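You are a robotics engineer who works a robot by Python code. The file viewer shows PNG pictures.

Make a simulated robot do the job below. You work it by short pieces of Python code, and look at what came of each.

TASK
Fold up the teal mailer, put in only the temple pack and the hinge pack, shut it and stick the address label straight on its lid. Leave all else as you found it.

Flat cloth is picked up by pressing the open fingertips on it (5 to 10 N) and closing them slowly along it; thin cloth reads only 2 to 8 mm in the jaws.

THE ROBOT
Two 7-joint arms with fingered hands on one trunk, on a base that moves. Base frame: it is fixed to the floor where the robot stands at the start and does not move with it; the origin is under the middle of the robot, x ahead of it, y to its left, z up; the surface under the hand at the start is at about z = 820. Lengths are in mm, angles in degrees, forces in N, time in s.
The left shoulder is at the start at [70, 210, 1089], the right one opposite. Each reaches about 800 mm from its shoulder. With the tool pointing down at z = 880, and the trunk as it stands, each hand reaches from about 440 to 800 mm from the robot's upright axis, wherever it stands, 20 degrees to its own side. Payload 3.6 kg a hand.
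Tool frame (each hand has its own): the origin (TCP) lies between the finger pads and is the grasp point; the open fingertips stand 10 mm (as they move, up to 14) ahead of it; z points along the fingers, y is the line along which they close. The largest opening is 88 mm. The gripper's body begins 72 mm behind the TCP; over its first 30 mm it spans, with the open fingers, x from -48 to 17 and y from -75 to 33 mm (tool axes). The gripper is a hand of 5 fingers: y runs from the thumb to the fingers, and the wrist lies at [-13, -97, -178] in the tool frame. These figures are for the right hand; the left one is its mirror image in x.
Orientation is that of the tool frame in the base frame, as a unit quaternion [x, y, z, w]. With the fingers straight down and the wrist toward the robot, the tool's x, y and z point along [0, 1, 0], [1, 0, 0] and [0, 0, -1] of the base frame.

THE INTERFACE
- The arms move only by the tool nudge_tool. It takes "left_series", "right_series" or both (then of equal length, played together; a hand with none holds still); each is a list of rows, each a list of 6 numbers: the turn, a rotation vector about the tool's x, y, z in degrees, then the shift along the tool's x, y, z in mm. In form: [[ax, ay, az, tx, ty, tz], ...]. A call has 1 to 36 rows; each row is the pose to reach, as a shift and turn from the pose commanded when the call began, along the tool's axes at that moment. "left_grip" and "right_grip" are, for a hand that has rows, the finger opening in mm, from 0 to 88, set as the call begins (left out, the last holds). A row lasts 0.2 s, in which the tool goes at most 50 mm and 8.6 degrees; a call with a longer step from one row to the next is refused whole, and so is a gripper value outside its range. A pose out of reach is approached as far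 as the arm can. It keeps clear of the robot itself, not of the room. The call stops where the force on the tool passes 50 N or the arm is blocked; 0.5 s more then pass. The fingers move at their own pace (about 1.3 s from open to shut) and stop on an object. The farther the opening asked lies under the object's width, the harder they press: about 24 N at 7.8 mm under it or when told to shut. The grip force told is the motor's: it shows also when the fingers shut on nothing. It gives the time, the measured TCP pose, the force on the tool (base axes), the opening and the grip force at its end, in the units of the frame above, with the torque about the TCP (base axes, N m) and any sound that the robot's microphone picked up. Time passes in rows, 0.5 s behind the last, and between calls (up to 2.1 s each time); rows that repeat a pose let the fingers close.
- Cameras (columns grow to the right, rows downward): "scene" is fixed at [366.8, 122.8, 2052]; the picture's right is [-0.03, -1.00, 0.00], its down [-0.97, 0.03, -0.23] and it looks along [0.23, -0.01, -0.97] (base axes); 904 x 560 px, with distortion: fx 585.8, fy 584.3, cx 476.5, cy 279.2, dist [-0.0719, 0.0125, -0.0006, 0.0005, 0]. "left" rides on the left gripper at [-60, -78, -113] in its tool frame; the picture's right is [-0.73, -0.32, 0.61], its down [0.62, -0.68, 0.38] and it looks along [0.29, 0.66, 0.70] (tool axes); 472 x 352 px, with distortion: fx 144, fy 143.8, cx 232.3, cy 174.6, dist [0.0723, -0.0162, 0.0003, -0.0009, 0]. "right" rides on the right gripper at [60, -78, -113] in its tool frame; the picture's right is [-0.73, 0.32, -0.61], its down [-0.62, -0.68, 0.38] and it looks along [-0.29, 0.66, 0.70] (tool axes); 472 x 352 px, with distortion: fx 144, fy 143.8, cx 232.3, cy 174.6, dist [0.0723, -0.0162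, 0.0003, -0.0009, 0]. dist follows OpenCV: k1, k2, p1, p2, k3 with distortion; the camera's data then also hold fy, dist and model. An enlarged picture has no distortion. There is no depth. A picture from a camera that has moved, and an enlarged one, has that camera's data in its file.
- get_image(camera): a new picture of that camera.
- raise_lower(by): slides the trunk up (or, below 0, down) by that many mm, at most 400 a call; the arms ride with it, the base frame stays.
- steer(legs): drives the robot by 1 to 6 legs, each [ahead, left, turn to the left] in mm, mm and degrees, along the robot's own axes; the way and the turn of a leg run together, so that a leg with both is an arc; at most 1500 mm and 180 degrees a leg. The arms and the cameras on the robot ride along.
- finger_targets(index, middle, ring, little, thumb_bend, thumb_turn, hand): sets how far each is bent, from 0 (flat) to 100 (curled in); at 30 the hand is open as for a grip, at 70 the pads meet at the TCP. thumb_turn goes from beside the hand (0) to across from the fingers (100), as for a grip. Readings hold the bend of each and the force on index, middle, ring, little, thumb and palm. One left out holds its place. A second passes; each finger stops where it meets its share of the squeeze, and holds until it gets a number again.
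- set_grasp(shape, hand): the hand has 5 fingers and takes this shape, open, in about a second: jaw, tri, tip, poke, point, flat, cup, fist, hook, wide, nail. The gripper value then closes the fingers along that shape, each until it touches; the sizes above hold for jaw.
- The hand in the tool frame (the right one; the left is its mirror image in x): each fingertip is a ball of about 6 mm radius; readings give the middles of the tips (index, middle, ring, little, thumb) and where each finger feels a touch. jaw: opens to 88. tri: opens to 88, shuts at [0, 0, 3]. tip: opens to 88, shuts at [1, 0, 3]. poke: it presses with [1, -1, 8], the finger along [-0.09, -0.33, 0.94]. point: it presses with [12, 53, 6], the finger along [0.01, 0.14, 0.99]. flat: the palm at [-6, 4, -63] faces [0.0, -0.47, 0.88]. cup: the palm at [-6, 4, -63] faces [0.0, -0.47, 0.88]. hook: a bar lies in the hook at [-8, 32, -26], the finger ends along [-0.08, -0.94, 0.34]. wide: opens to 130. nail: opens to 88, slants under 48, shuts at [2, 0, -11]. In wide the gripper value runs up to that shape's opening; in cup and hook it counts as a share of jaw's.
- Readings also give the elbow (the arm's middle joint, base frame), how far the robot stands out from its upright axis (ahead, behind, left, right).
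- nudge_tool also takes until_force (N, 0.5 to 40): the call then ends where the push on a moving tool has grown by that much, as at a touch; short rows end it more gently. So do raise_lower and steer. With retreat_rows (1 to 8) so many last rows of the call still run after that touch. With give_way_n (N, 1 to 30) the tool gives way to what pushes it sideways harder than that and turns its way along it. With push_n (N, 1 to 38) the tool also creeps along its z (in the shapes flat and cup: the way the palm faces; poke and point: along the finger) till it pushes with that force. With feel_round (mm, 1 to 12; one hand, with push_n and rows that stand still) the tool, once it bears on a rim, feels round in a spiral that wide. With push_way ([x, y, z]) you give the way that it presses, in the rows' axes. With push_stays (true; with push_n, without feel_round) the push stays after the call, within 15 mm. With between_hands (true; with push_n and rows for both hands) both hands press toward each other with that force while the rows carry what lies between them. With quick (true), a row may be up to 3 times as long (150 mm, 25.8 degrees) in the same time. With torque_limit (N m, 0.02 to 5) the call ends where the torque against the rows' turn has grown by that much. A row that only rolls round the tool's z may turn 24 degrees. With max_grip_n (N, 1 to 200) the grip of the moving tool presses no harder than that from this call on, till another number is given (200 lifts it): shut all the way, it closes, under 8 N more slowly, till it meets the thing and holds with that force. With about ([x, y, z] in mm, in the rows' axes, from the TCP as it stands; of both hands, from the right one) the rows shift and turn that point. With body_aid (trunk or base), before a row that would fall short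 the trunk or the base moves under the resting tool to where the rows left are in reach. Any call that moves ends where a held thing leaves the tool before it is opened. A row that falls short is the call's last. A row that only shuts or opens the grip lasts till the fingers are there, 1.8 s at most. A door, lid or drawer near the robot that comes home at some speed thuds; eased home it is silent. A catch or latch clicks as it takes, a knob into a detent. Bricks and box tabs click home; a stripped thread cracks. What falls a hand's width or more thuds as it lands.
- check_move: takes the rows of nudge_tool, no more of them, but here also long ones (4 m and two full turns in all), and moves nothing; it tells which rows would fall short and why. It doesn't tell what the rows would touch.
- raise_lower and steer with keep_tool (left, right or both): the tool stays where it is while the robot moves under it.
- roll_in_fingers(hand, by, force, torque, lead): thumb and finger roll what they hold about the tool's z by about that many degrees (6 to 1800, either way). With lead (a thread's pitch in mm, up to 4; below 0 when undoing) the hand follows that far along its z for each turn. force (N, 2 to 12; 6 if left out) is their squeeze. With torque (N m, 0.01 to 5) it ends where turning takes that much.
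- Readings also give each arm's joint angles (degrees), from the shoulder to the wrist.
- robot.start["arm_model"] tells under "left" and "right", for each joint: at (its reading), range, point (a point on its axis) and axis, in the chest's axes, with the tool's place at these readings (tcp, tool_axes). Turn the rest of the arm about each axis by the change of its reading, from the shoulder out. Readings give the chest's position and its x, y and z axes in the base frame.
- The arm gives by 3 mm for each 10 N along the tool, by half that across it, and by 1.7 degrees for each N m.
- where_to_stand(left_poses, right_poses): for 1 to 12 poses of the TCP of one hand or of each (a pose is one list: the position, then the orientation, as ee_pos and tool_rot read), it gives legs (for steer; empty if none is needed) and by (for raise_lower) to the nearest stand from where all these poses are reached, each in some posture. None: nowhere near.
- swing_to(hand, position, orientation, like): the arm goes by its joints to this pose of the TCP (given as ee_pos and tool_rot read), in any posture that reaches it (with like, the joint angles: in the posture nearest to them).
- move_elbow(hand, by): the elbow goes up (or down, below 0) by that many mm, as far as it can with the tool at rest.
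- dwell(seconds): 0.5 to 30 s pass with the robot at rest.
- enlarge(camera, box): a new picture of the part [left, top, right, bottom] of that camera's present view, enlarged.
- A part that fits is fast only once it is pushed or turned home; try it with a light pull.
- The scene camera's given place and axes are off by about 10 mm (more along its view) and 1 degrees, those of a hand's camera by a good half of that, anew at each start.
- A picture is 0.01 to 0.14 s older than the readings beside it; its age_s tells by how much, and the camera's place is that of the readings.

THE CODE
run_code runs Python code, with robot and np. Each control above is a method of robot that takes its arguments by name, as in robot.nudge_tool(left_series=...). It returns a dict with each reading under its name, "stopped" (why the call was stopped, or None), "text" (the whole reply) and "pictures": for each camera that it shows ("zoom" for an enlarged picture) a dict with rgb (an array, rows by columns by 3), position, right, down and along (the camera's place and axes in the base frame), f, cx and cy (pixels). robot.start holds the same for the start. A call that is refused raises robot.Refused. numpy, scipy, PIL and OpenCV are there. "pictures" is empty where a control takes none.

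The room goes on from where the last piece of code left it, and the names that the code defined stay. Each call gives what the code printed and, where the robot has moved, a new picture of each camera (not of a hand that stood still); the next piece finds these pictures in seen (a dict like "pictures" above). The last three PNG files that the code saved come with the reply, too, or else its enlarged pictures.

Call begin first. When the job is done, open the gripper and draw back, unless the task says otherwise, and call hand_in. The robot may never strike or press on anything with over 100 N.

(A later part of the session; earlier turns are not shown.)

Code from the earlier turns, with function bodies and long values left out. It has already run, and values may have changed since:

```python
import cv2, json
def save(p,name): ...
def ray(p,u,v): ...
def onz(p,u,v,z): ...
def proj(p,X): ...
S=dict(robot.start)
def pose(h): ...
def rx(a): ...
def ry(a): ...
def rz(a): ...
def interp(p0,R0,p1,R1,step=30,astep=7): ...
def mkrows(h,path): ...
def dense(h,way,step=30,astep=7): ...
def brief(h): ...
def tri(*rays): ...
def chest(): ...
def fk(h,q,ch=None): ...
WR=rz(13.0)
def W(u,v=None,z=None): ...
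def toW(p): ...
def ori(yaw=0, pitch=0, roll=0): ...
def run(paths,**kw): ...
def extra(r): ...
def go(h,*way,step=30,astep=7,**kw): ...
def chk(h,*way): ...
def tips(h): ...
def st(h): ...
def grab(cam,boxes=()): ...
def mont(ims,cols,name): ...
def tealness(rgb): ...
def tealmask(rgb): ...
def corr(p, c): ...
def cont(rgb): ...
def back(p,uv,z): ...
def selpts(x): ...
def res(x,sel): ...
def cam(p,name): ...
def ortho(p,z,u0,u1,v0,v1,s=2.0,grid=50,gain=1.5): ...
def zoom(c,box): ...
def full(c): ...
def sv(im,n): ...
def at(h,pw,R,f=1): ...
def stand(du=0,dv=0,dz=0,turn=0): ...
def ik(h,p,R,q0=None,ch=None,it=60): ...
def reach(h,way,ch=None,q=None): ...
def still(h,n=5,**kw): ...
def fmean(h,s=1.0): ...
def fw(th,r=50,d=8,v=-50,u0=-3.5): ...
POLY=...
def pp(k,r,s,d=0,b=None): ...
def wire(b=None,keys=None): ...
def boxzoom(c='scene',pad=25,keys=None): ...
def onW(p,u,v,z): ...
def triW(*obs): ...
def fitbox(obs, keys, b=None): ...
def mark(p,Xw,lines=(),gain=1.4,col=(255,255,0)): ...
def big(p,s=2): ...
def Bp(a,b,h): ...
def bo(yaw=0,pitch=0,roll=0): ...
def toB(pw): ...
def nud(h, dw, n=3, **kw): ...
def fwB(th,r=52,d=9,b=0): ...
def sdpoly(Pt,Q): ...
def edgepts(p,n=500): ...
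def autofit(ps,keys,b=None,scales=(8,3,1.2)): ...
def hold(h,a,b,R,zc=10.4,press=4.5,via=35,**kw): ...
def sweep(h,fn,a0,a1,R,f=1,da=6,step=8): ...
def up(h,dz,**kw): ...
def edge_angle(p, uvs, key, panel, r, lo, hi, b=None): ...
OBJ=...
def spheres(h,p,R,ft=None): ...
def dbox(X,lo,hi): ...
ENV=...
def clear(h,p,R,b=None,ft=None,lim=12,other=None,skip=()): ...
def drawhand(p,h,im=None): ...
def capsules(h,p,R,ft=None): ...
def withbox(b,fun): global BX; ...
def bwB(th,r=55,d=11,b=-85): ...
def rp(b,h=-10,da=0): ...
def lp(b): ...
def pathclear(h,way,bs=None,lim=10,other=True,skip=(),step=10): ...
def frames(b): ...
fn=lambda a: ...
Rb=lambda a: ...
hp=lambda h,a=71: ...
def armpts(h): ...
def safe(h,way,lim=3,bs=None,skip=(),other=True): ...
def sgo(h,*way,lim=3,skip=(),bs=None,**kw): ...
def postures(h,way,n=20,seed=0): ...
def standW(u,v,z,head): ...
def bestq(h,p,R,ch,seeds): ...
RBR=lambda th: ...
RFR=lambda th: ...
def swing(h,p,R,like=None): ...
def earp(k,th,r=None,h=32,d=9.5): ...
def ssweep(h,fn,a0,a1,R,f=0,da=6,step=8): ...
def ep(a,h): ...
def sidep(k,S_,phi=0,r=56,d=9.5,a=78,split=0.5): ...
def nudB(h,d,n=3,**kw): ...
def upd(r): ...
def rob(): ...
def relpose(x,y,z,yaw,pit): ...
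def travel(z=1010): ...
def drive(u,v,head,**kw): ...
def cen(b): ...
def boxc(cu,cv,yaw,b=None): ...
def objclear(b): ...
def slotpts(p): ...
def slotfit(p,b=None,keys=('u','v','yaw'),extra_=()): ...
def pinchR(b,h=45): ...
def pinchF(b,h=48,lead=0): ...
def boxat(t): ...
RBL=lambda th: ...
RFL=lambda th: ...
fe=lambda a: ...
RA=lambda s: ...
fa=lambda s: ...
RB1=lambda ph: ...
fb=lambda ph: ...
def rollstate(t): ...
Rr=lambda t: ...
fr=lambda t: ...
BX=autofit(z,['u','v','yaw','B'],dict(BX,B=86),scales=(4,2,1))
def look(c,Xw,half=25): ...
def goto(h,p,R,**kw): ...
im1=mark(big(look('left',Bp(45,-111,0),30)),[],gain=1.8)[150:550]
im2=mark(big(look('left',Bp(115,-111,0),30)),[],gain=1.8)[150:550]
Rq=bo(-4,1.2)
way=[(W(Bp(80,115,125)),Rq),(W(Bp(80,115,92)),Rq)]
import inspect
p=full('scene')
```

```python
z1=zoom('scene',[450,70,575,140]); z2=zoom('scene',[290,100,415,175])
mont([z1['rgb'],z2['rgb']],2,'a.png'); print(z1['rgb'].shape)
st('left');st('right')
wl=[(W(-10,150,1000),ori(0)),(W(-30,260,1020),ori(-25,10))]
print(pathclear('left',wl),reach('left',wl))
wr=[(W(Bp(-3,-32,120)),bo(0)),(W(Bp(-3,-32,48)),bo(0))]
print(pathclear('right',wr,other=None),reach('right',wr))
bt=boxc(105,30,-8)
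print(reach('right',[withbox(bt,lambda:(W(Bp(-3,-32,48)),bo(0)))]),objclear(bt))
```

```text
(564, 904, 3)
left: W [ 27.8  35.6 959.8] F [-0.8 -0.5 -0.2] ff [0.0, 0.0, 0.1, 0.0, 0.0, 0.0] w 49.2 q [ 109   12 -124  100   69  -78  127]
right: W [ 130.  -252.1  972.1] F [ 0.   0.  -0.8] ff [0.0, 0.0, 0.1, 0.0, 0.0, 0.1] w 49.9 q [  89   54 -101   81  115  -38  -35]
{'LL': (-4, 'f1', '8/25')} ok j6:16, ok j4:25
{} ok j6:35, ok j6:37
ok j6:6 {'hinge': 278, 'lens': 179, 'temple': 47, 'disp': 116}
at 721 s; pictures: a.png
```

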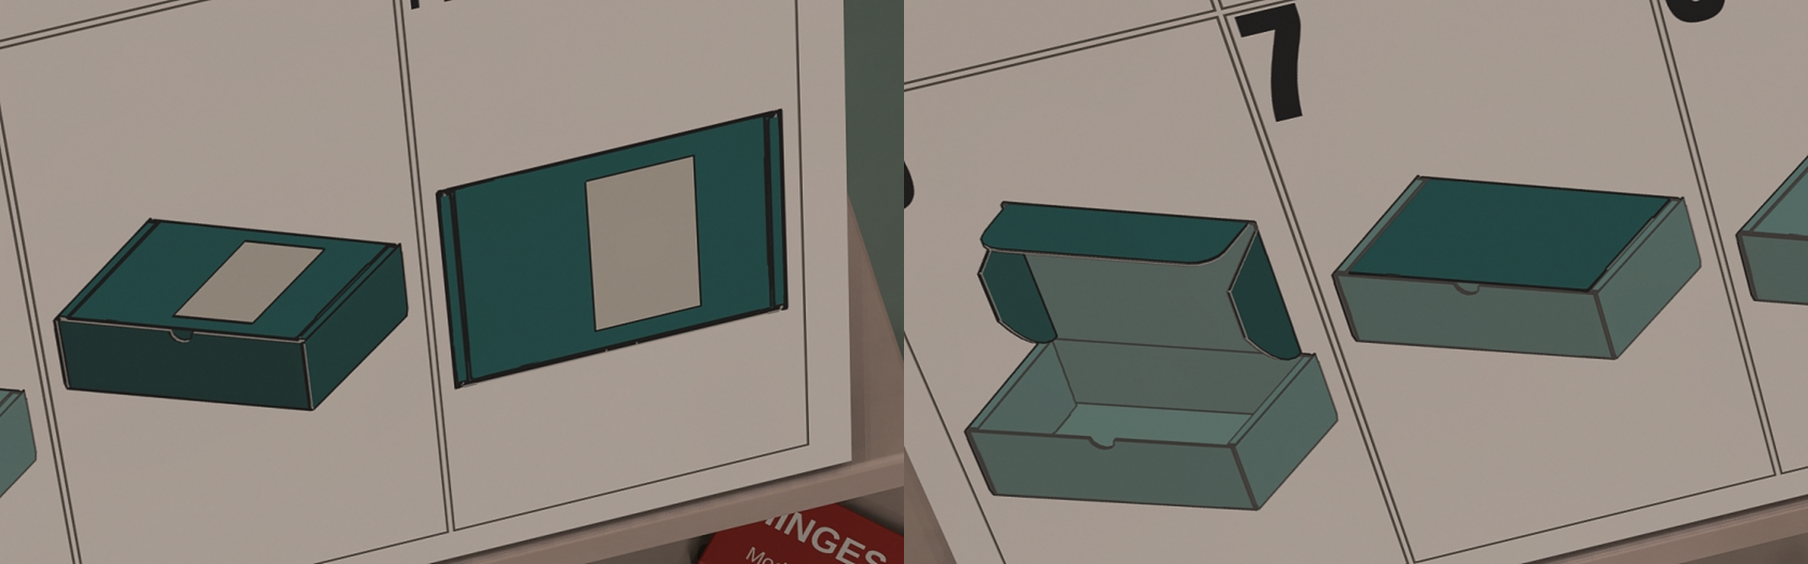

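```python
Hm=cv2.getPerspectiveTransform(np.float32([[437,191],[781,110],[787,307],[456,387]]),np.float32([[153,120],[153,-120],[-2,-120],[-2,120]]))
lab=cv2.perspectiveTransform(np.float32([[[586,181],[694,155],[701,305],[596,331]]]),Hm)[0];print(lab,lab.mean(0))
wl=[(W(-40,60,1000),ori(20,5)),(W(-50,170,1010),ori(-10,10)),(W(-20,280,1030),ori(-25,10))]
print(pathclear('left',wl),reach('left',wl))
sgo('left',*wl)
sgo('right',(W(Bp(-3,-32,120)),bo(0)))
st('left');st('right')
p=boxzoom(); sv(mark(p,[],wire()),'a.png')
```

```text
[[134.2  17.9]
 [134.5 -58. ]
 [ 16.4 -57.9]
 [ 15.8  18. ]] [ 75.2 -20. ]
{} ok j6:6, ok j4:9, ok j4:29
left off by 6.0 mm 0.5 deg; left joints allow a turn about the tool's z of: [100.0, -130.0]
left: W [ -20.2  285.6 1030.1] F [ 0.1 -0.6  0.1] ff [0.0, 0.0, 0.0, 0.1, 0.1, 0.1] w 49.2 q [ 123   80 -130  115   88  -34    5]
right: W [  64.  -130.1  941.5] F [-0.8  0.1 -0.8] ff [0.1, 0.1, 0.0, 0.0, 0.0, 0.1] w 49.9 q [  97   43 -115  101   72  -35   31]
at 727 s; pictures: scene, right, left, a.png
```

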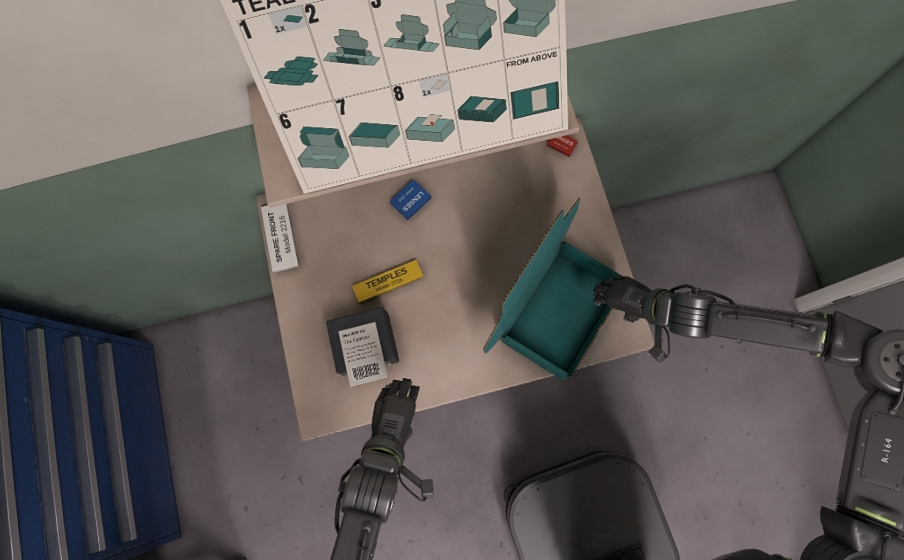

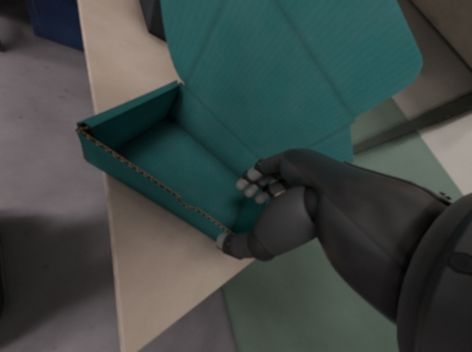

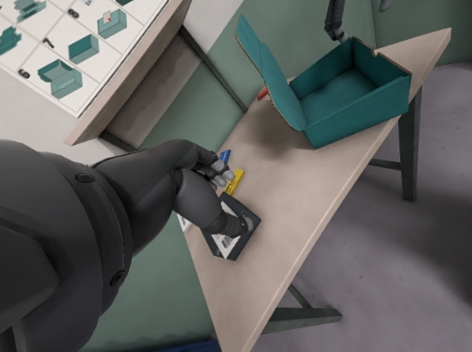

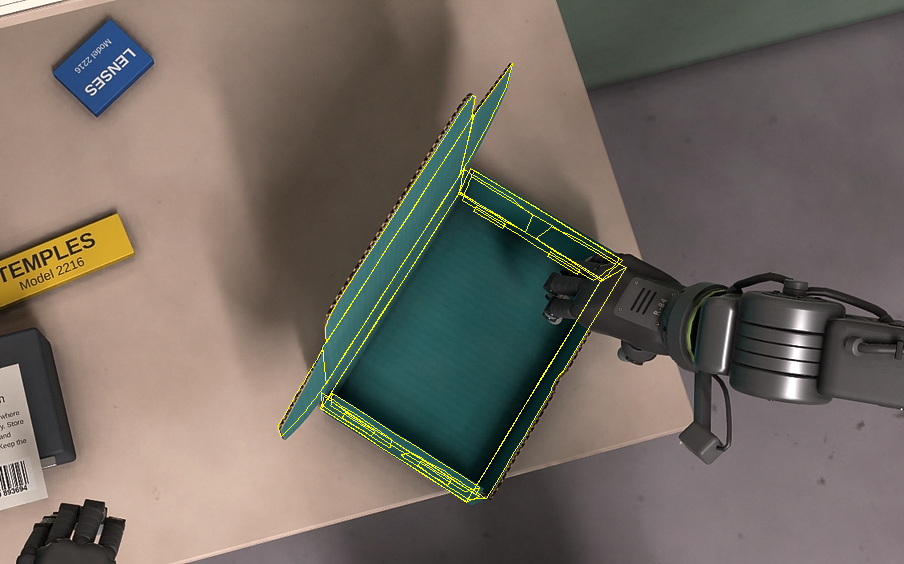

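```python
LABEL_AT=(75.2,-20.0)
drive(-504,20,4.3)
sgo('right',(W(Bp(-3,-32,110)),bo(0)))
sgo('right',(W(Bp(-3,-32,48)),bo(0)),step=12)
still('right',8,right_grip=0); st('right')
c0=cen(BX);y0=BX['yaw']
bs=[boxc(*(c0+(np.array([105,22])-c0)*t),y0+(-7-y0)*t) for t in np.linspace(0,1,9)[1:]]
way=[withbox(b,lambda:(W(Bp(-3,-32,48)),bo(0))) for b in bs]
print(reach('right',way)); print([min(objclear(b).values()) for b in bs])
go('right',*way,step=6,astep=2.5); st('right')
BX=bs[-1]
p=boxzoom(pad=35); BX=autofit(p,['u','v','yaw'],boxc(105,22,0)); sv(mark(p,[],wire()),'a.png')
```

```text
(array([-501.4,   16.5,    0. ]), 4.600000000000001) [-499.4   15.3 1205.3]
right: W [  66.1 -126.3  873.4] F [0.4 0.7 0. ] ff [14.3, 7.3, 1.7, 0.0, 23.3, 0.0] w 0.0 q [  90   49 -118   96   72  -26   22]
ok j6:41, ok j6:32, ok j6:26, ok j6:20, ok j6:16, ok j6:12, ok j6:9, ok j6:7
[155, 143, 137, 126, 105, 86, 68, 53]
right: W [ 22.7  -0.2 871. ] F [ 1.2 -3.1  8.4] ff [14.0, 9.0, 2.4, 1.5, 25.3, 0.0] w 0.0 q [  80   25 -106  103   37  -78  103]
{'u': 33.4, 'v': 34.4, 'yaw': -9.7} inl 0.51
at 741 s; pictures: scene, right, left, a.png
```

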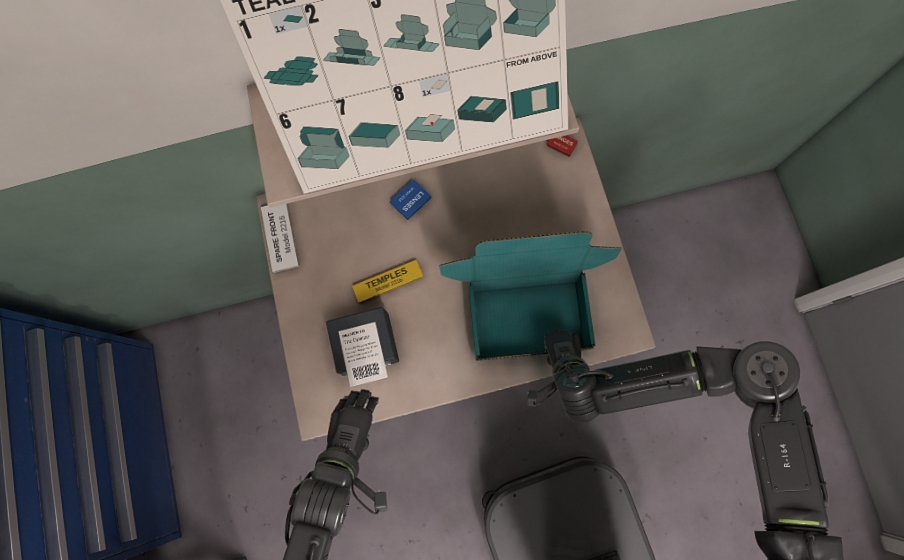

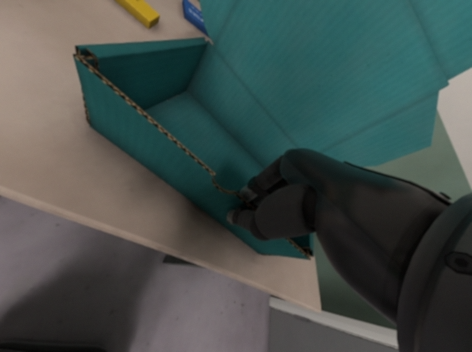

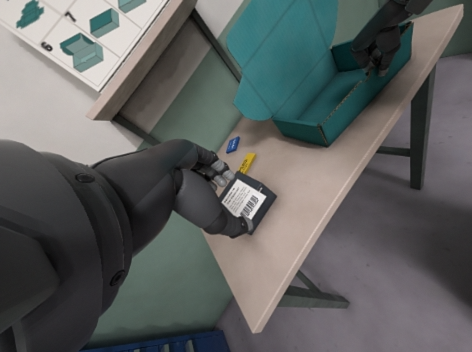

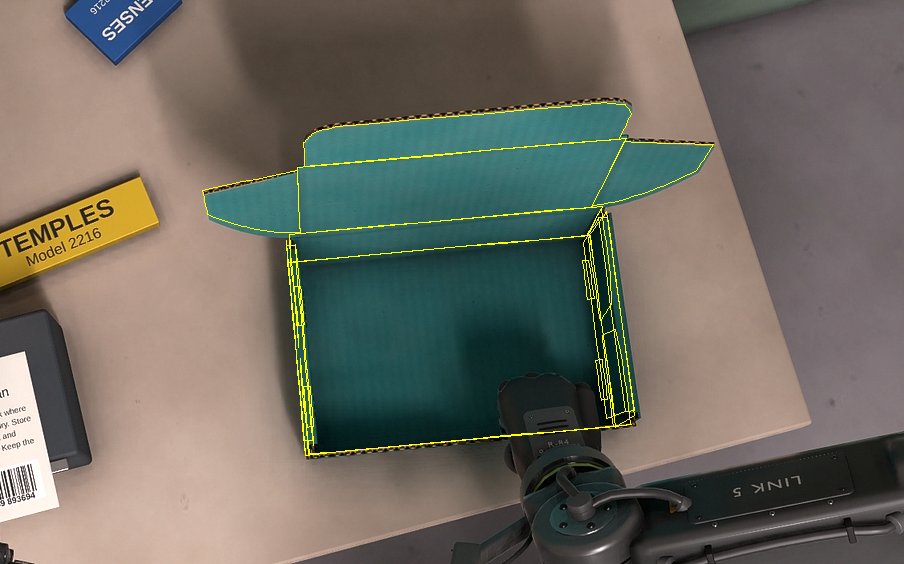

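```python
p0,R0=pose('right'); rel=toB(toW(p0)); print(rel)
c0=cen(BX);y0=BX['yaw']
bs=[boxc(*(c0+(np.array([107,22])-c0)*t),y0+(0-y0)*t) for t in np.linspace(0,1,4)[1:]]
way=[withbox(b,lambda:(W(Bp(rel[0],rel[1],48)),bo(2.7))) for b in bs]
go('right',*way,step=6,astep=2.5); BX=bs[-1]
still('right',7,right_grip=50)
up('right',75)
st('right')
p=boxzoom(pad=35); pr=full('right'); pl=look('left',Bp(100,0,120),70)
BX=autofit([p,pl],['u','v','yaw','B','L'],BX); mont([mark(p,[],wire()),mark(pl,[],wire())],2,'a.png')
```

```text
[ -4.7 -35.9  49. ]
right: W [ 27.7 -13.6 941.9] F [ 0.7 -0.4 -0.9] ff [0.0, 0.1, 0.0, 0.0, 0.0, 0.1] w 49.1 q [  91   32 -108  110   46  -71   93]
{'u': 37.8, 'v': 22.0, 'yaw': -7.5, 'B': 89.4, 'L': -4.4} inl 0.6
at 749 s; pictures: scene, right, a.png
```

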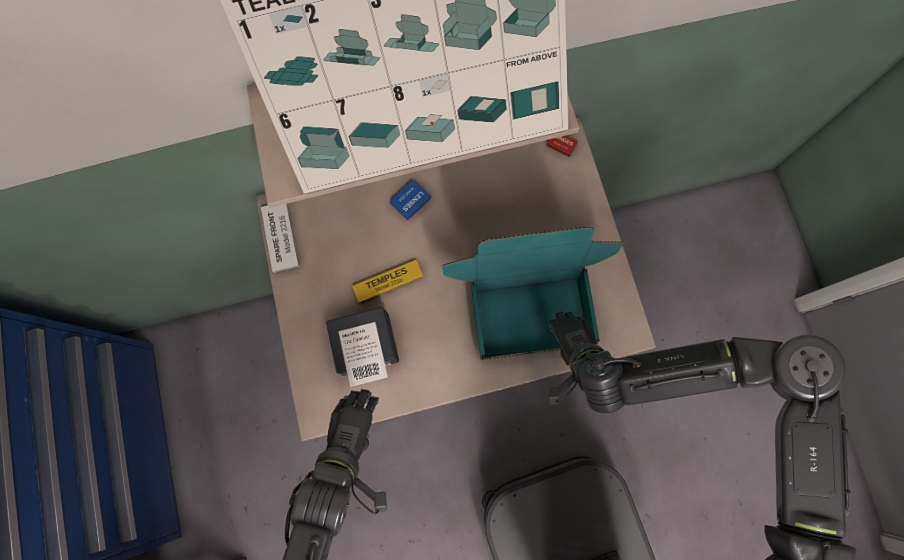

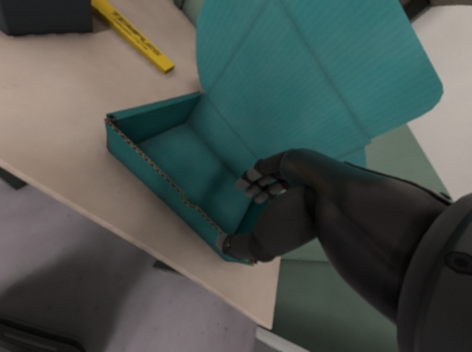

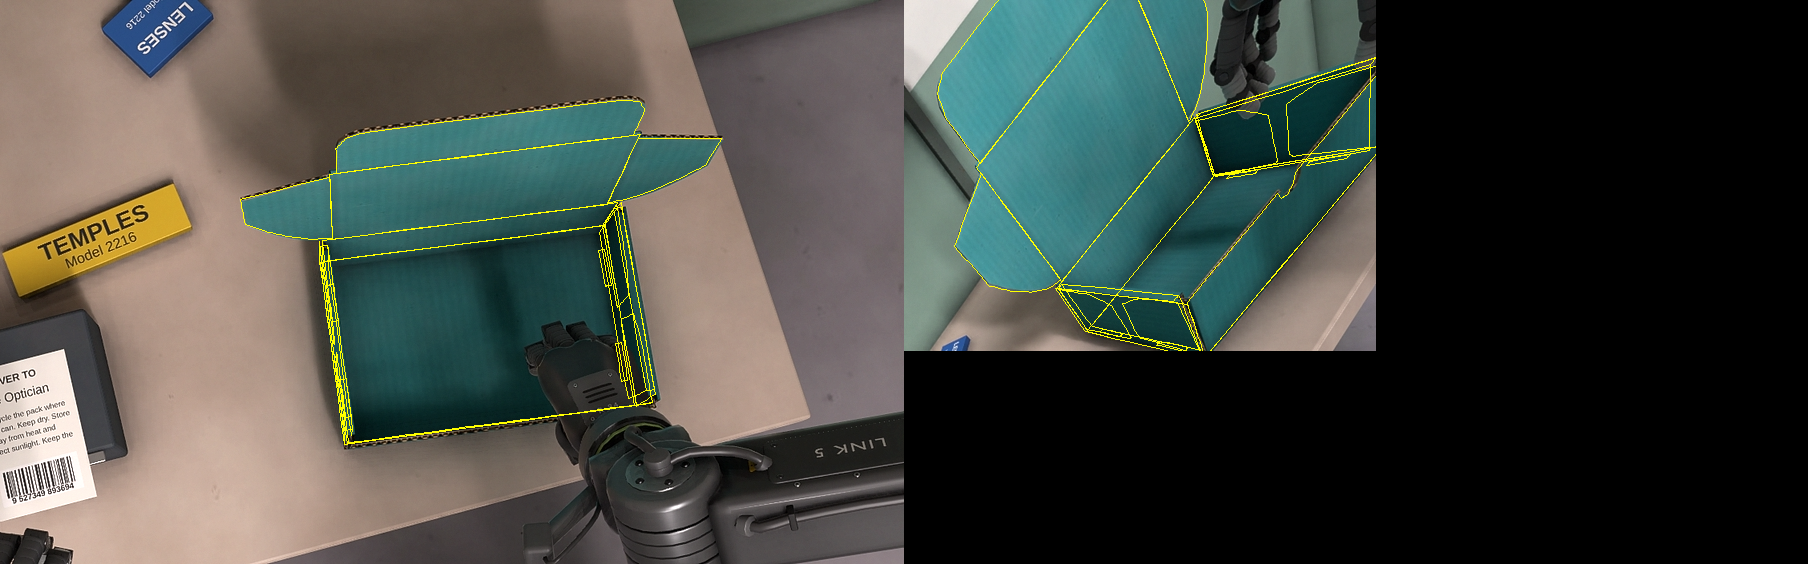

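```python
BX=autofit([p,pl],['u','v','yaw','B','F'],dict(BX,L=0,B=86))
upd(robot.set_grasp(shape='point',hand='left')); upd(robot.dwell(seconds=1.0))
print(S['left_fingertips'])
print(frames(BX)['LL'],frames(BX)['L'])
def flapP(k,th,out=54,s=68,d=-9.5): return pp(k,out,s,d,dict(BX,**{k:th}))
print([toB(flapP('LL',t)).round() for t in (0,45,90,122)])
for yaw in (-60,-70,-80,-90):
  for pit in (20,35,50):
    R=bo(yaw,pit); way=[at('left',flapP('LL',t),R,0) for t in (0,45,90,122)]
    print(yaw,pit,reach('left',way),[clear('left',*w,b=dict(BX,LL=t),lim=8) for w,t in zip(way,(0,45,90,122))])
for y in (25,35,45):
    w=(W(Bp(72,-15,10.4)),bo(y,1.2)); print(y,reach('right',[w]),clear('right',*w,lim=20))
```

```text
{'u': 37.5, 'v': 22.1, 'yaw': -7.8, 'B': 86.1, 'F': 83.4} inl 0.53
[[-11.7, 52.1, -0.6], [8.5, -5.9, -49.2], [21.1, -8.2, -52.9], [31.0, -8.8, -55.6], [-14.7, 26.3, -22.0]]
(array([206.3, 108.5, 895.3]), array([0.1, 1. , 0. ]), array([ 0.1, -0. ,  1. ]), array([-1. ,  0.1,  0.1])) (array([191.6,   1.1, 895.3]), array([ 0.1, -0. ,  1. ]), array([0.1, 1. , 0. ]), array([-1. ,  0.1,  0.1]))
[array([170., 162., 141.]), array([129., 153., 143.]), array([106., 118., 145.]), array([109.,  88., 145.])]
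-60 20 X49/1 j4:0, X9/0 j4:0, X1150/177 j1:0, X996/153 j1:0 [[(-7, 'LL', 't0')], [(-1, 'LL', 't0')], [(-1, 'LL', 't0')], [(0, 'LL', 't0')]]
-60 35 X57/0 j6:13, X19/0 j6:10, ok j6:14, ok j6:17 [[(-6, 'LL', 't0')], [(-1, 'LL', 't0')], [(-1, 'LL', 't0')], [(0, 'LL', 't0')]]
-60 50 X75/0 j4:0, X38/0 j4:0, X9/0 j4:0, ok j4:4 [[(-6, 'LL', 't0'), (3, 'label', 'wrist')], [(-1, 'LL', 't0'), (5, 'label', 'wrist')], [(-1, 'LL', 't0'), (7, 'label', 'wrist')], [(0, 'LL', 't0'), (7, 'label', 'wrist')]]
-70 20 X77/3 j6:3, X39/1 j6:1, X9/0 j6:2, X4/0 j4:3 [[(-5, 'LL', 't0')], [(-1, 'LL', 't0')], [(-1, 'LL', 't0')], [(0, 'LL', 't0')]]
-70 35 X84/4 j6:7, X43/3 j6:6, X18/1 j6:4, X18/0 j6:4 [[(-4, 'LL', 't0')], [(-1, 'LL', 't0')], [(-1, 'LL', 't0')], [(0, 'LL', 't0')]]
-70 50 X99/5 j6:8, X58/6 j6:7, X33/4 j6:6, X34/2 j6:6 [[(-4, 'LL', 't0'), (5, 'label', 'cam')], [(-1, 'LL', 't0'), (5, 'label', 'wrist')], [(-1, 'LL', 't0'), (7, 'label', 'wrist')], [(0, 'LL', 't0'), (7, 'label', 'wrist')]]
-80 20 X93/7 j6:1, X52/6 j6:0, X26/4 j6:0, X28/2 j6:0 [[(-3, 'LL', 't0')], [(-1, 'LL', 't0')], [(-1, 'LL', 't0')], [(0, 'LL', 't0')]]
-80 35 X90/12 j6:7, X50/12 j6:6, X27/9 j6:5, X30/7 j6:5 [[(-2, 'LL', 't0')], [(-1, 'LL', 't0')], [(-1, 'LL', 't0')], [(0, 'LL', 't0')]]
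-80 50 X105/14 j5:7, X66/14 j6:7, X42/12 j6:7, X44/10 j6:6 [[(-2, 'LL', 't0'), (5, 'label', 'cam')], [(-1, 'LL', 't0'), (7, 'label', 'cam')], [(-1, 'LL', 't0'), (7, 'label', 'wrist')], [(0, 'LL', 't0'), (7, 'label', 'wrist')]]
-90 20 X95/17 j6:7, X54/16 j6:6, X30/13 j6:5, X33/11 j6:5 [[(-1, 'LL', 't0')], [(-1, 'LL', 't0')], [(-1, 'LL', 't0')], [(0, 'LL', 't0')]]
-90 35 X96/22 j6:7, X56/20 j6:6, X33/18 j6:5, X37/15 j6:5 [[(-1, 'LL', 't0')], [(-1, 'LL', 't0')], [(-1, 'LL', 't0')], [(0, 'LL', 't0')]]
-90 50 X109/24 j5:4, X71/23 j6:7, X47/21 j6:7, X50/18 j6:7 [[(-1, 'LL', 't0')], [(-1, 'LL', 't0'), (7, 'label', 'cam')], [(-1, 'LL', 't0')], [(0, 'LL', 't0')]]
25 ok j6:31 [(-1, 'floor', 'tht'), (1, 'table', 'tht')]
35 ok j6:38 [(-1, 'floor', 'tht'), (1, 'table', 'tht')]
45 ok j6:45 [(-1, 'floor', 'tht'), (1, 'table', 'tht')]
at 751 s; pictures: scene, left
```

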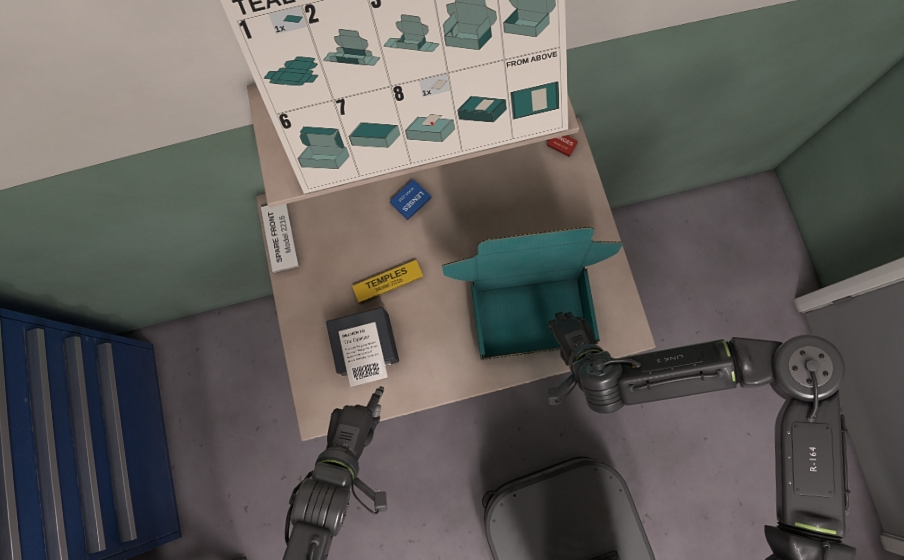

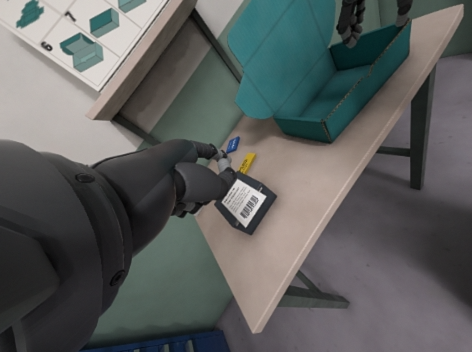

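```python
def clear2(h,p,R,b=None,ft=None,ex=('t0',),other=None):
    N,X,Rr=spheres(h,p,R,ft);N=np.array(N);f=frames(b or BX);D_=np.full(len(X),1e3)
    for k,Pg in POLY.items():
        o,e1,e2,n=f[k];D=X-o;s=np.maximum(sdpoly(np.stack([D@e1,D@e2],1),np.array(Pg,float)),0)
        D_=np.minimum(D_,np.hypot(s,np.maximum(abs(D@n+1)-1.5,0))-Rr)
    for k,(lo,hi) in ENV.items(): D_=np.minimum(D_,dbox(X,lo,hi)-Rr)
    m=np.isin(N,ex); i=np.where(~m)[0][D_[~m].argmin()]
    return (round(float(D_[m].min()),1) if m.any() else None), round(float(D_[i])), str(N[i])
ch=standW(-440,30,1205,0)
for yaw in (-45,-25,-5):
  for pit in (0,20):
   for rol in (-60,-45,-30):
    R=bo(yaw,pit,rol); way=[at('left',flapP('LL',t),R,0) for t in (0,60,122)]
    print(yaw,pit,rol,(rz(-BX['yaw'])@WR.T@R[:,2]).round(2),reach('left',way,ch),[clear2('left',*w,b=dict(BX,LL=t)) for w,t in zip(way,(0,60,122))])
```

```text
-45 0 -60 [-0.6 -0.6 -0.5] X7/23 j6:0, X52/23 j6:0, X47/14 j6:0 [(-0.5, 12, 'tht'), (-0.5, 23, 'tht'), (-0.5, 10, 'f0')]
-45 0 -45 [-0.5 -0.5 -0.7] X6/15 j4:0, X66/15 j4:0, X1065/146 j1:0 [(-0.5, 9, 'tht'), (-0.5, 20, 'tht'), (-0.5, 9, 'f0')]
-45 0 -30 [-0.3 -0.3 -0.9] X6/6 j4:0, X1034/149 j1:0, X1115/130 j1:0 [(-0.5, 6, 'tht'), (-0.5, 17, 'tht'), (-0.5, 7, 'f0')]
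-45 20 -60 [-0.5 -0.7 -0.5] X12/23 j5:4, X28/19 j6:2, X34/14 j6:0 [(-0.5, 14, 'tht'), (-0.5, 23, 'wrist'), (-0.5, 15, 'f0')]
-45 20 -45 [-0.3 -0.7 -0.7] X14/11 j6:0, X33/9 j6:0, ok j6:4 [(-0.5, 12, 'tht'), (-0.5, 23, 'tht'), (-0.5, 17, 'f0')]
-45 20 -30 [-0.1 -0.6 -0.8] X3/2 j6:0, X1092/169 j1:0, X1107/151 j1:0 [(-0.5, 8, 'f0'), (-0.5, 20, 'f0'), (-0.5, 18, 'f0')]
-25 0 -60 [-0.4 -0.8 -0.5] X9/4 j6:0, X1070/144 j1:0, X1082/125 j1:0 [(-0.5, 9, 'tht'), (-0.5, 19, 'tht'), (-0.5, 20, 'f0')]
-25 0 -45 [-0.3 -0.6 -0.7] ok j6:12, ok j6:19, ok j6:24 [(-0.5, 7, 'tht'), (-0.5, 16, 'tht'), (-0.5, 17, 'f0')]
-25 0 -30 [-0.2 -0.5 -0.9] ok j6:24, ok j6:27, ok j6:30 [(-0.5, 4, 'f0'), (-0.5, 13, 'tht'), (-0.5, 13, 'f0')]
-25 20 -60 [-0.2 -0.9 -0.5] X5/3 j6:3, ok j6:8, ok j6:15 [(-0.5, 11, 'tht'), (-0.5, 18, 'wrist'), (-0.5, 19, 'wrist')]
-25 20 -45 [-0.1 -0.7 -0.7] ok j6:16, ok j6:21, ok j6:27 [(-1.0, 11, 'tht'), (-0.5, 19, 'tht'), (-0.5, 24, 'f0')]
-25 20 -30 [ 0.1 -0.6 -0.8] ok j6:34, ok j6:38, ok j6:42 [(-3.3, 5, 'f0'), (-0.5, 17, 'f0'), (-0.5, 22, 'f0')]
-5 0 -60 [-0.1 -0.9 -0.5] ok j6:34, ok j6:36, ok j6:41 [(-1.2, 9, 'tht'), (-0.5, 16, 'tht'), (-0.5, 27, 'f0')]
-5 0 -45 [-0.1 -0.7 -0.7] ok j6:42, ok j6:45, ok j4:46 [(-1.7, 8, 'tht'), (-0.5, 13, 'tht'), (-0.5, 23, 'f0')]
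-5 0 -30 [-0.  -0.5 -0.9] ok j6:45, ok j6:43, ok j6:39 [(-2.8, 1, 'f0'), (-0.5, 10, 'tht'), (-0.5, 17, 'f0')]
-5 20 -60 [ 0.1 -0.9 -0.5] ok j6:32, ok j6:34, ok j6:38 [(-3.0, 11, 'tht'), (-0.5, 17, 'tht'), (-0.5, 28, 'wrist')]
-5 20 -45 [ 0.2 -0.7 -0.7] ok j5:49, ok j4:52, ok j4:45 [(-4.4, 9, 'f0'), (-0.5, 15, 'tht'), (-0.5, 28, 'tht')]
-5 20 -30 [ 0.2 -0.5 -0.8] ok j3:54, ok j4:42, ok j4:37 [(-6.9, 3, 'f0'), (-0.5, 13, 'f0'), (-0.5, 23, 'f0')]
at 751 s; pictures: none, as the robot has not moved
```

```python
up('right',25)
c=cen(BX); s_=c-(rz(BX['yaw'])@[585,0,0])[:2]; print(c,s_)
drive(s_[0],s_[1],BX['yaw'])
st('left');st('right')
R=bo(-10,5,-52); way=[at('left',flapP('LL',t),R,0) for t in (0,60,122)]
print(reach('left',way),[clear2('left',*w,b=dict(BX,LL=t)) for w,t in zip(way,(0,60,122))])
wh=(W(Bp(72,-20,10.4)),bo(35,1.2)); print(reach('right',[wh]))
print([clear('left',*w,b=dict(BX,LL=t),other=wh,lim=20) for w,t in zip(way,(0,60,122))])
sgo('right',(W(Bp(60,-20,130)),bo(35,1.2)),right_grip=72)
p=boxzoom(pad=35); BX=autofit([p],['u','v','yaw'],BX); sv(mark(p,[],wire()),'a.png')
```

```text
[111.8  11.9] [-467.8   91. ]
(array([-468.3,   87.6,    0. ]), -7.8) [-466.3   86.9 1210.3]
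left: W [  73.4  317.3 1030.6] F [-0.7 -0.3  0.3] ff [0.0, 0.0, 0.0, 0.0, 0.0, 0.0] w 0.0 q [ 122   80 -129  115   87  -34    6]
right: W [ 41.3 -53.9 965.8] F [-0.2 -0.3  0.3] ff [0.0, 0.0, 0.0, 0.0, 0.0, 0.1] w 49.1 q [  96   32 -110  111   50  -71   93]
ok j6:39, ok j6:43, ok j6:47 [(-1.2, 9, 'tht'), (-0.5, 16, 'tht'), (-0.5, 25, 'f0')]
ok j6:42
[[(-1, 'LL', 't0')], [(-1, 'LL', 't0')], [(0, 'LL', 't0')]]
{'u': 37.7, 'v': 22.7, 'yaw': -7.6} inl 0.54
at 757 s; pictures: scene, right, left, a.png
```

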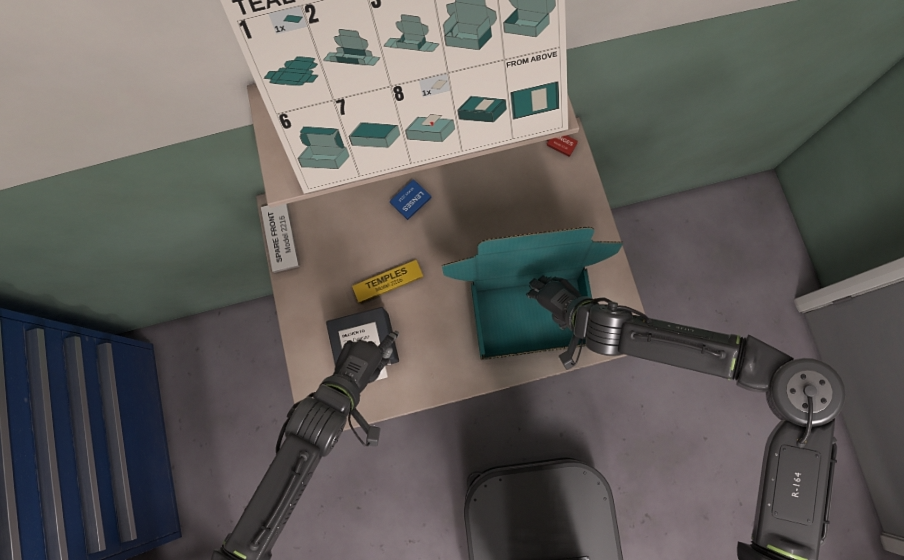

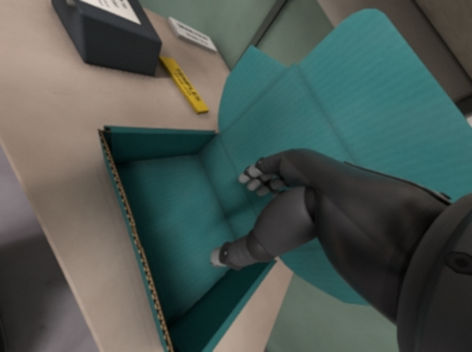

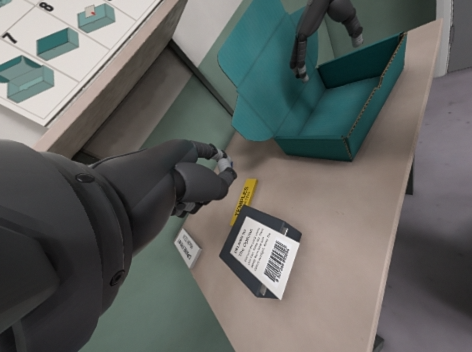

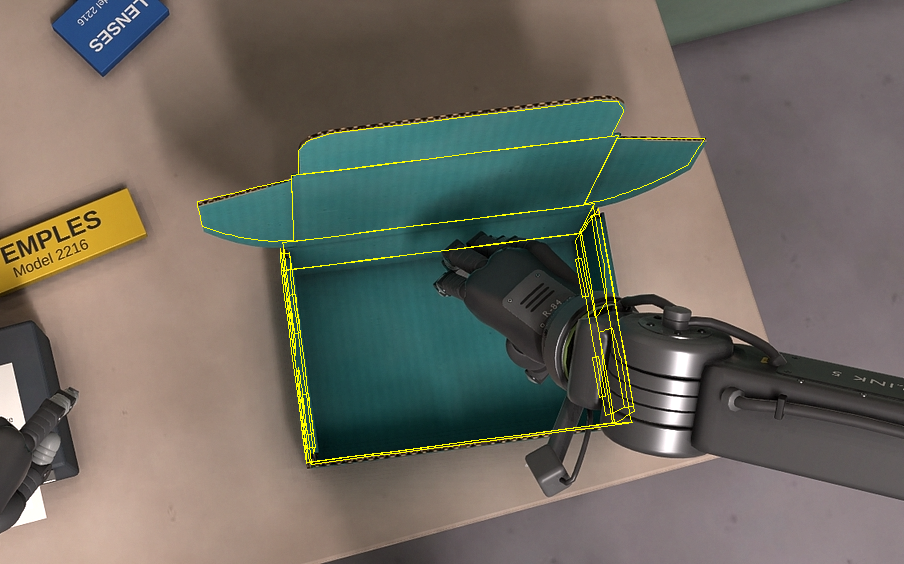

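```python
Rh=bo(35,1.2)
sgo('right',(W(Bp(72,-20,100)),Rh),(W(Bp(72,-20,35)),Rh),step=15)
hold('right',72,-20,Rh)
RL=bo(-10,5,-52)
w=[at('left',Bp(150,240,215),RL,0),at('left',Bp(182,205,165),RL,0),at('left',flapP('LL',0,d=-18),RL,0)]
print(pathclear('left',w),reach('left',w))
sgo('left',*w,step=20); st('left'); print(toB(tips('left')[0]))
p=boxzoom(pad=35); pr=look('right',flapP('LL',0),60); mont([mark(p,tips('left')[:1],wire()),mark(pr,tips('left')[:1],wire())],2,'a.png')
```

```text
right: W [105.6  -4.9 832.1] F [1.4 0.1 7.9] ff [0.0, 1.3, 0.0, 0.1, 6.6, 0.0] w 70.3 q [  81   21 -114   80   52  -32   51]
{'LL': (3, 'tht', '26/26')} ok j6:32, ok j6:28, ok j6:30
left: W [189.4 179.5 949.2] F [ 0.4 -0.5  0.8] ff [0.1, 0.1, 0.0, 0.0, 0.0, 0.0] w 0.0 q [ 65  47 -79  67 140 -35 -14]
[178.6 160.  141.4]
at 766 s; pictures: scene, right, left, a.png
```

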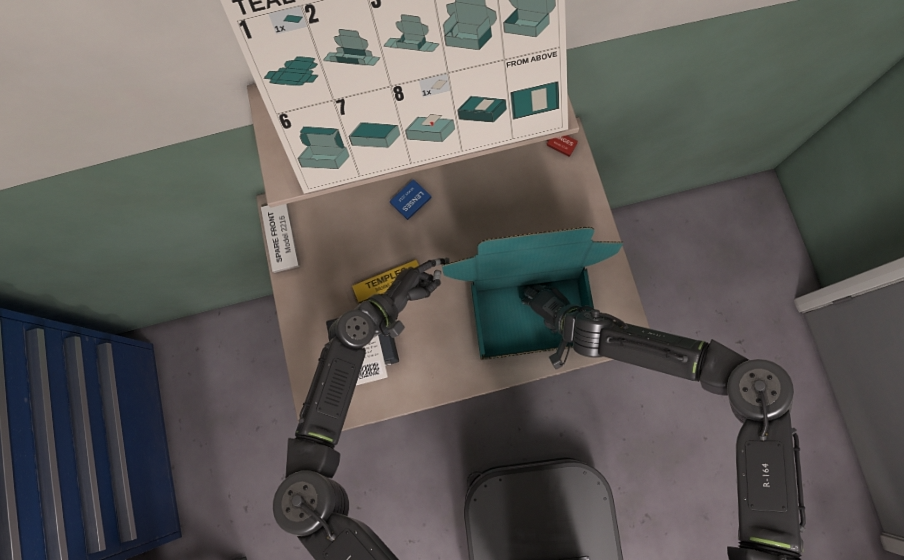

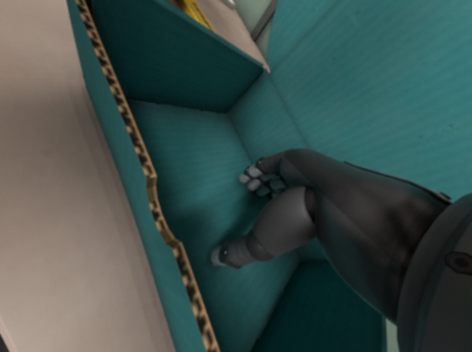

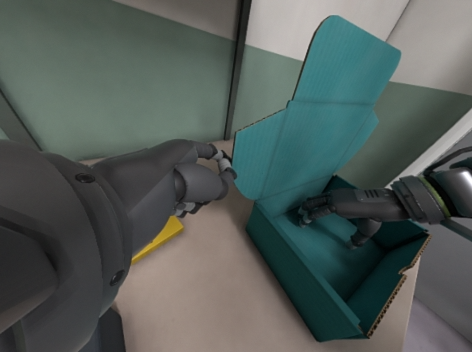

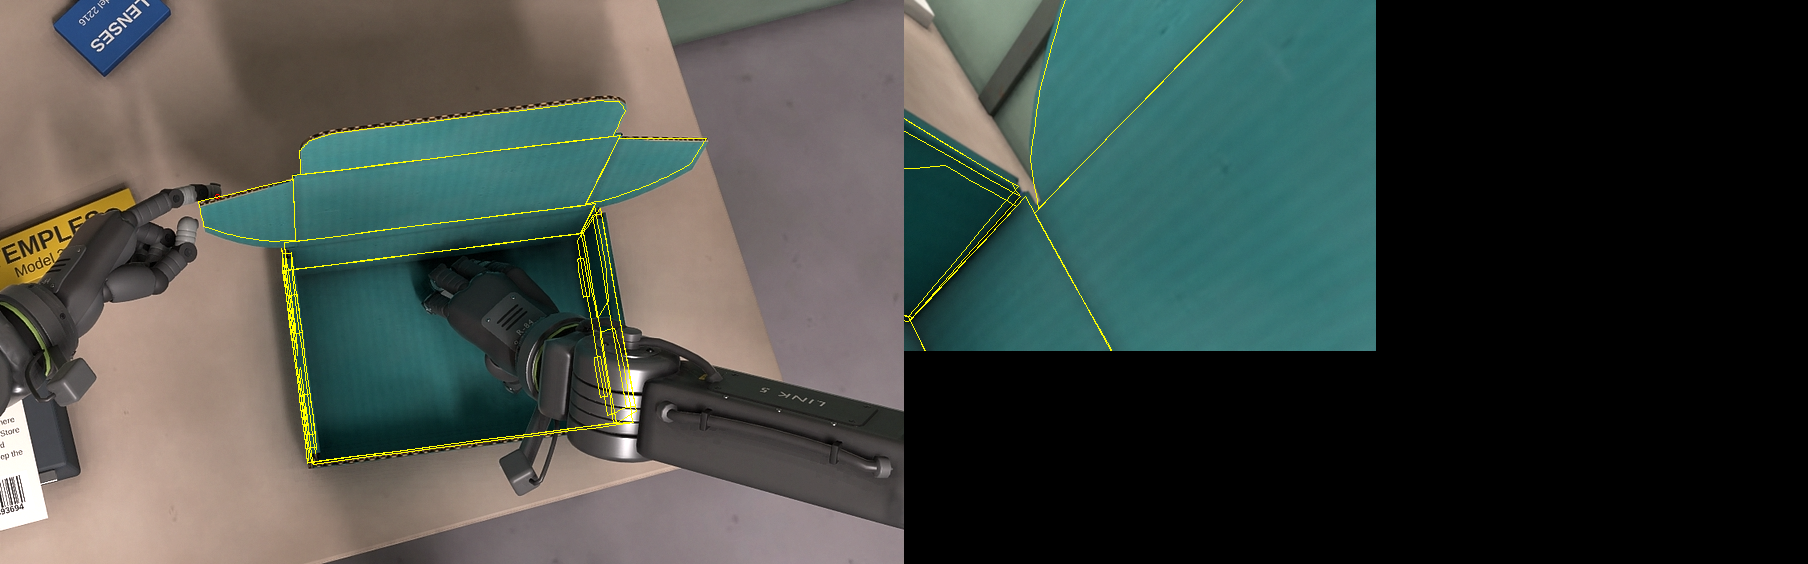

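```python
upd(robot.nudge_tool(right_series=[[0.6,0,0,0,0,1],[1.2,0,0,0,0,2]])); st('right')
go('left',at('left',flapP('LL',0,out=53),RL,0),step=4)
sweep('left',lambda t:flapP('LL',t,out=53),0,50,RL,0,da=5,step=5); st('left'); st('right')
p=boxzoom(pad=35); pl=full('left')
b=autofit([p,pl],['u','v','yaw','B','L','LL'],dict(BX,LL=42)); mont([mark(p,tips('left')[:1],wire(b)),mark(big(pl,1.6),[],wire(b))],2,'a.png')
```

```text
right: W [106.6  -6.3 832.2] F [-1.2 -1.7 11.4] ff [0.0, 8.8, 0.0, 0.1, 2.6, 0.0] w 70.8 q [  81   20 -114   80   54  -32   50]
left: W [134.1 179.  950.8] F [2.4 2.3 0.8] ff [2.4, 0.0, 0.0, 0.0, 0.0, 0.0] w 0.0 q [ 64  56 -82  85 136 -25  -7]
right: W [108.   -4.6 831.3] F [-1.  -0.7 12. ] ff [0.7, 7.6, 0.0, 0.1, 3.8, 0.0] w 71.0 q [  81   20 -114   80   54  -32   50]
{'u': 38.1, 'v': 21.7, 'yaw': -7.6, 'B': 95.2, 'L': 2.2, 'LL': 18.2} inl 0.6
at 771 s; pictures: scene, left, a.png
```

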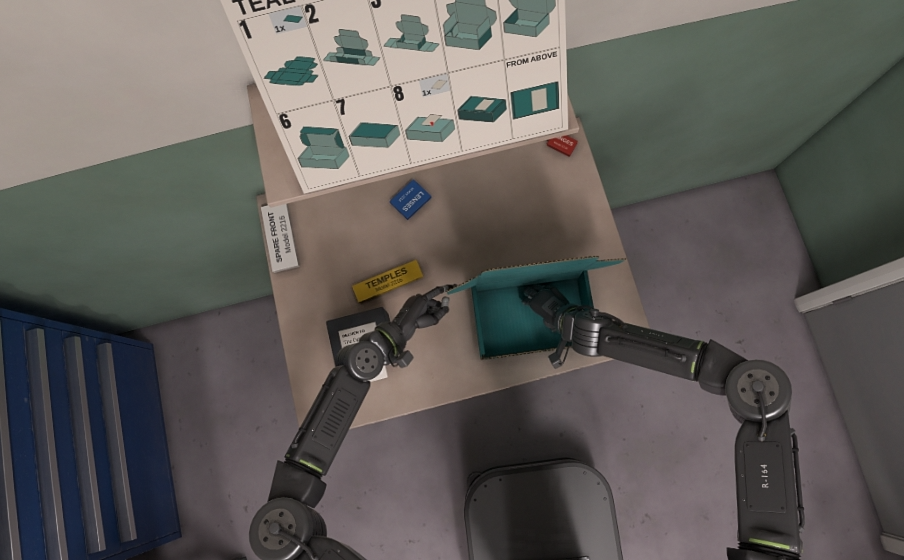

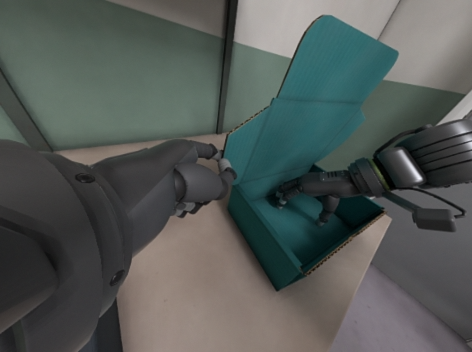

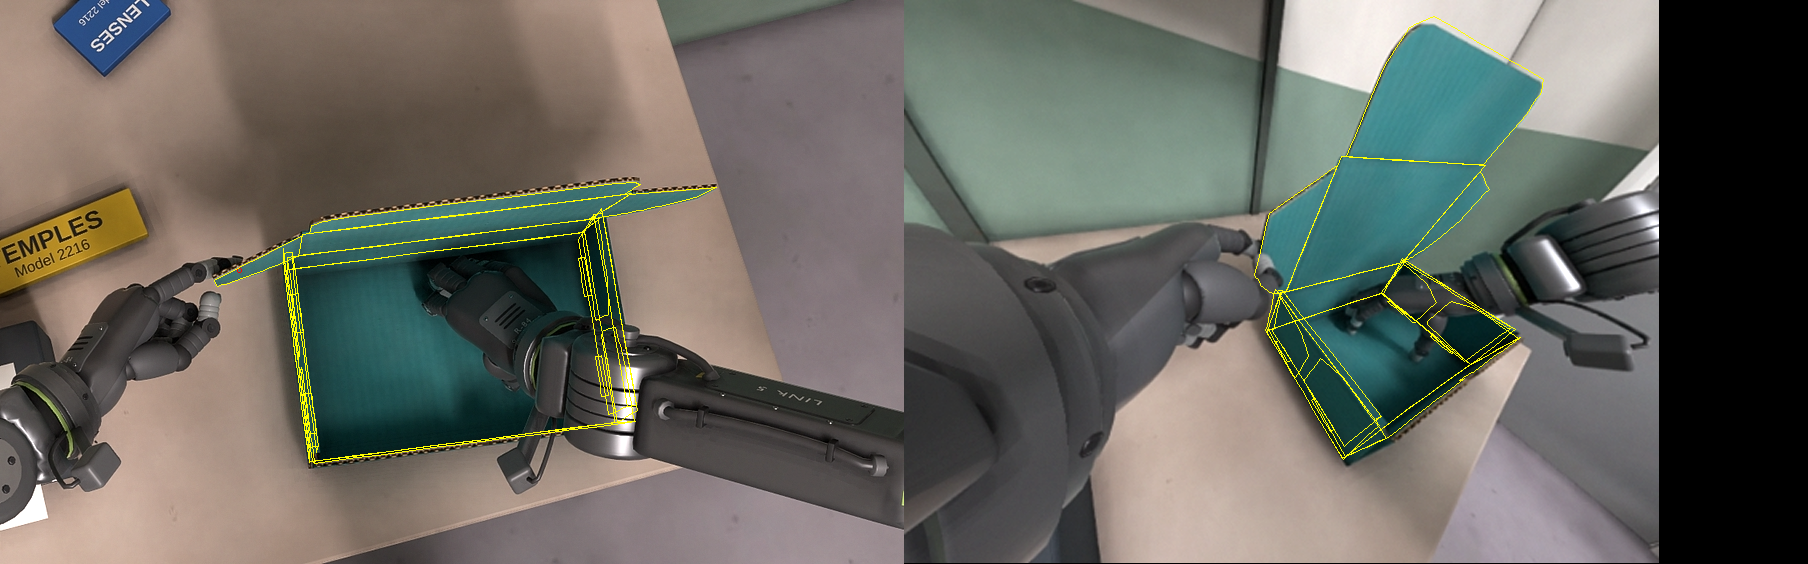

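```python
BX=b
o,e1,e2,n=frames(BX)['LL']; t=tips('left')[0]-o; print(t@e1,t@e2,t@n)
sweep('left',lambda t:flapP('LL',t,out=52),22,90,RL,0,da=5,step=5); st('left'); st('right')
p=boxzoom(pad=35); pl=full('left')
b=autofit([p,pl],['B','L','LL'],dict(BX,LL=85)); mont([mark(p,tips('left')[:1],wire(b)),mark(big(pl,1.6),[],wire(b))],2,'a.png')
o,e1,e2,n=frames(b)['LL']; t=tips('left')[0]-o; print(t@e1,t@e2,t@n)
```

```text
45.36373051987061 71.10664103599316 -2.8721280869408754
left: W [ 90.5 150.8 941.6] F [2.3 2.  0.5] ff [2.2, 0.0, 0.1, 0.0, 0.0, 0.0] w 0.0 q [ 65  59 -88  97 131 -15  -1]
right: W [108.2  -4.4 831.3] F [-0.1  0.8 12. ] ff [0.0, 7.6, 0.0, 0.1, 4.3, 0.0] w 70.9 q [  81   20 -114   79   54  -32   50]
{'B': 95.5, 'L': 3.3, 'LL': 75.9} inl 0.42
50.15202122988291 68.86293496235167 2.4658529889194303
at 775 s; pictures: scene, left, a.png
```

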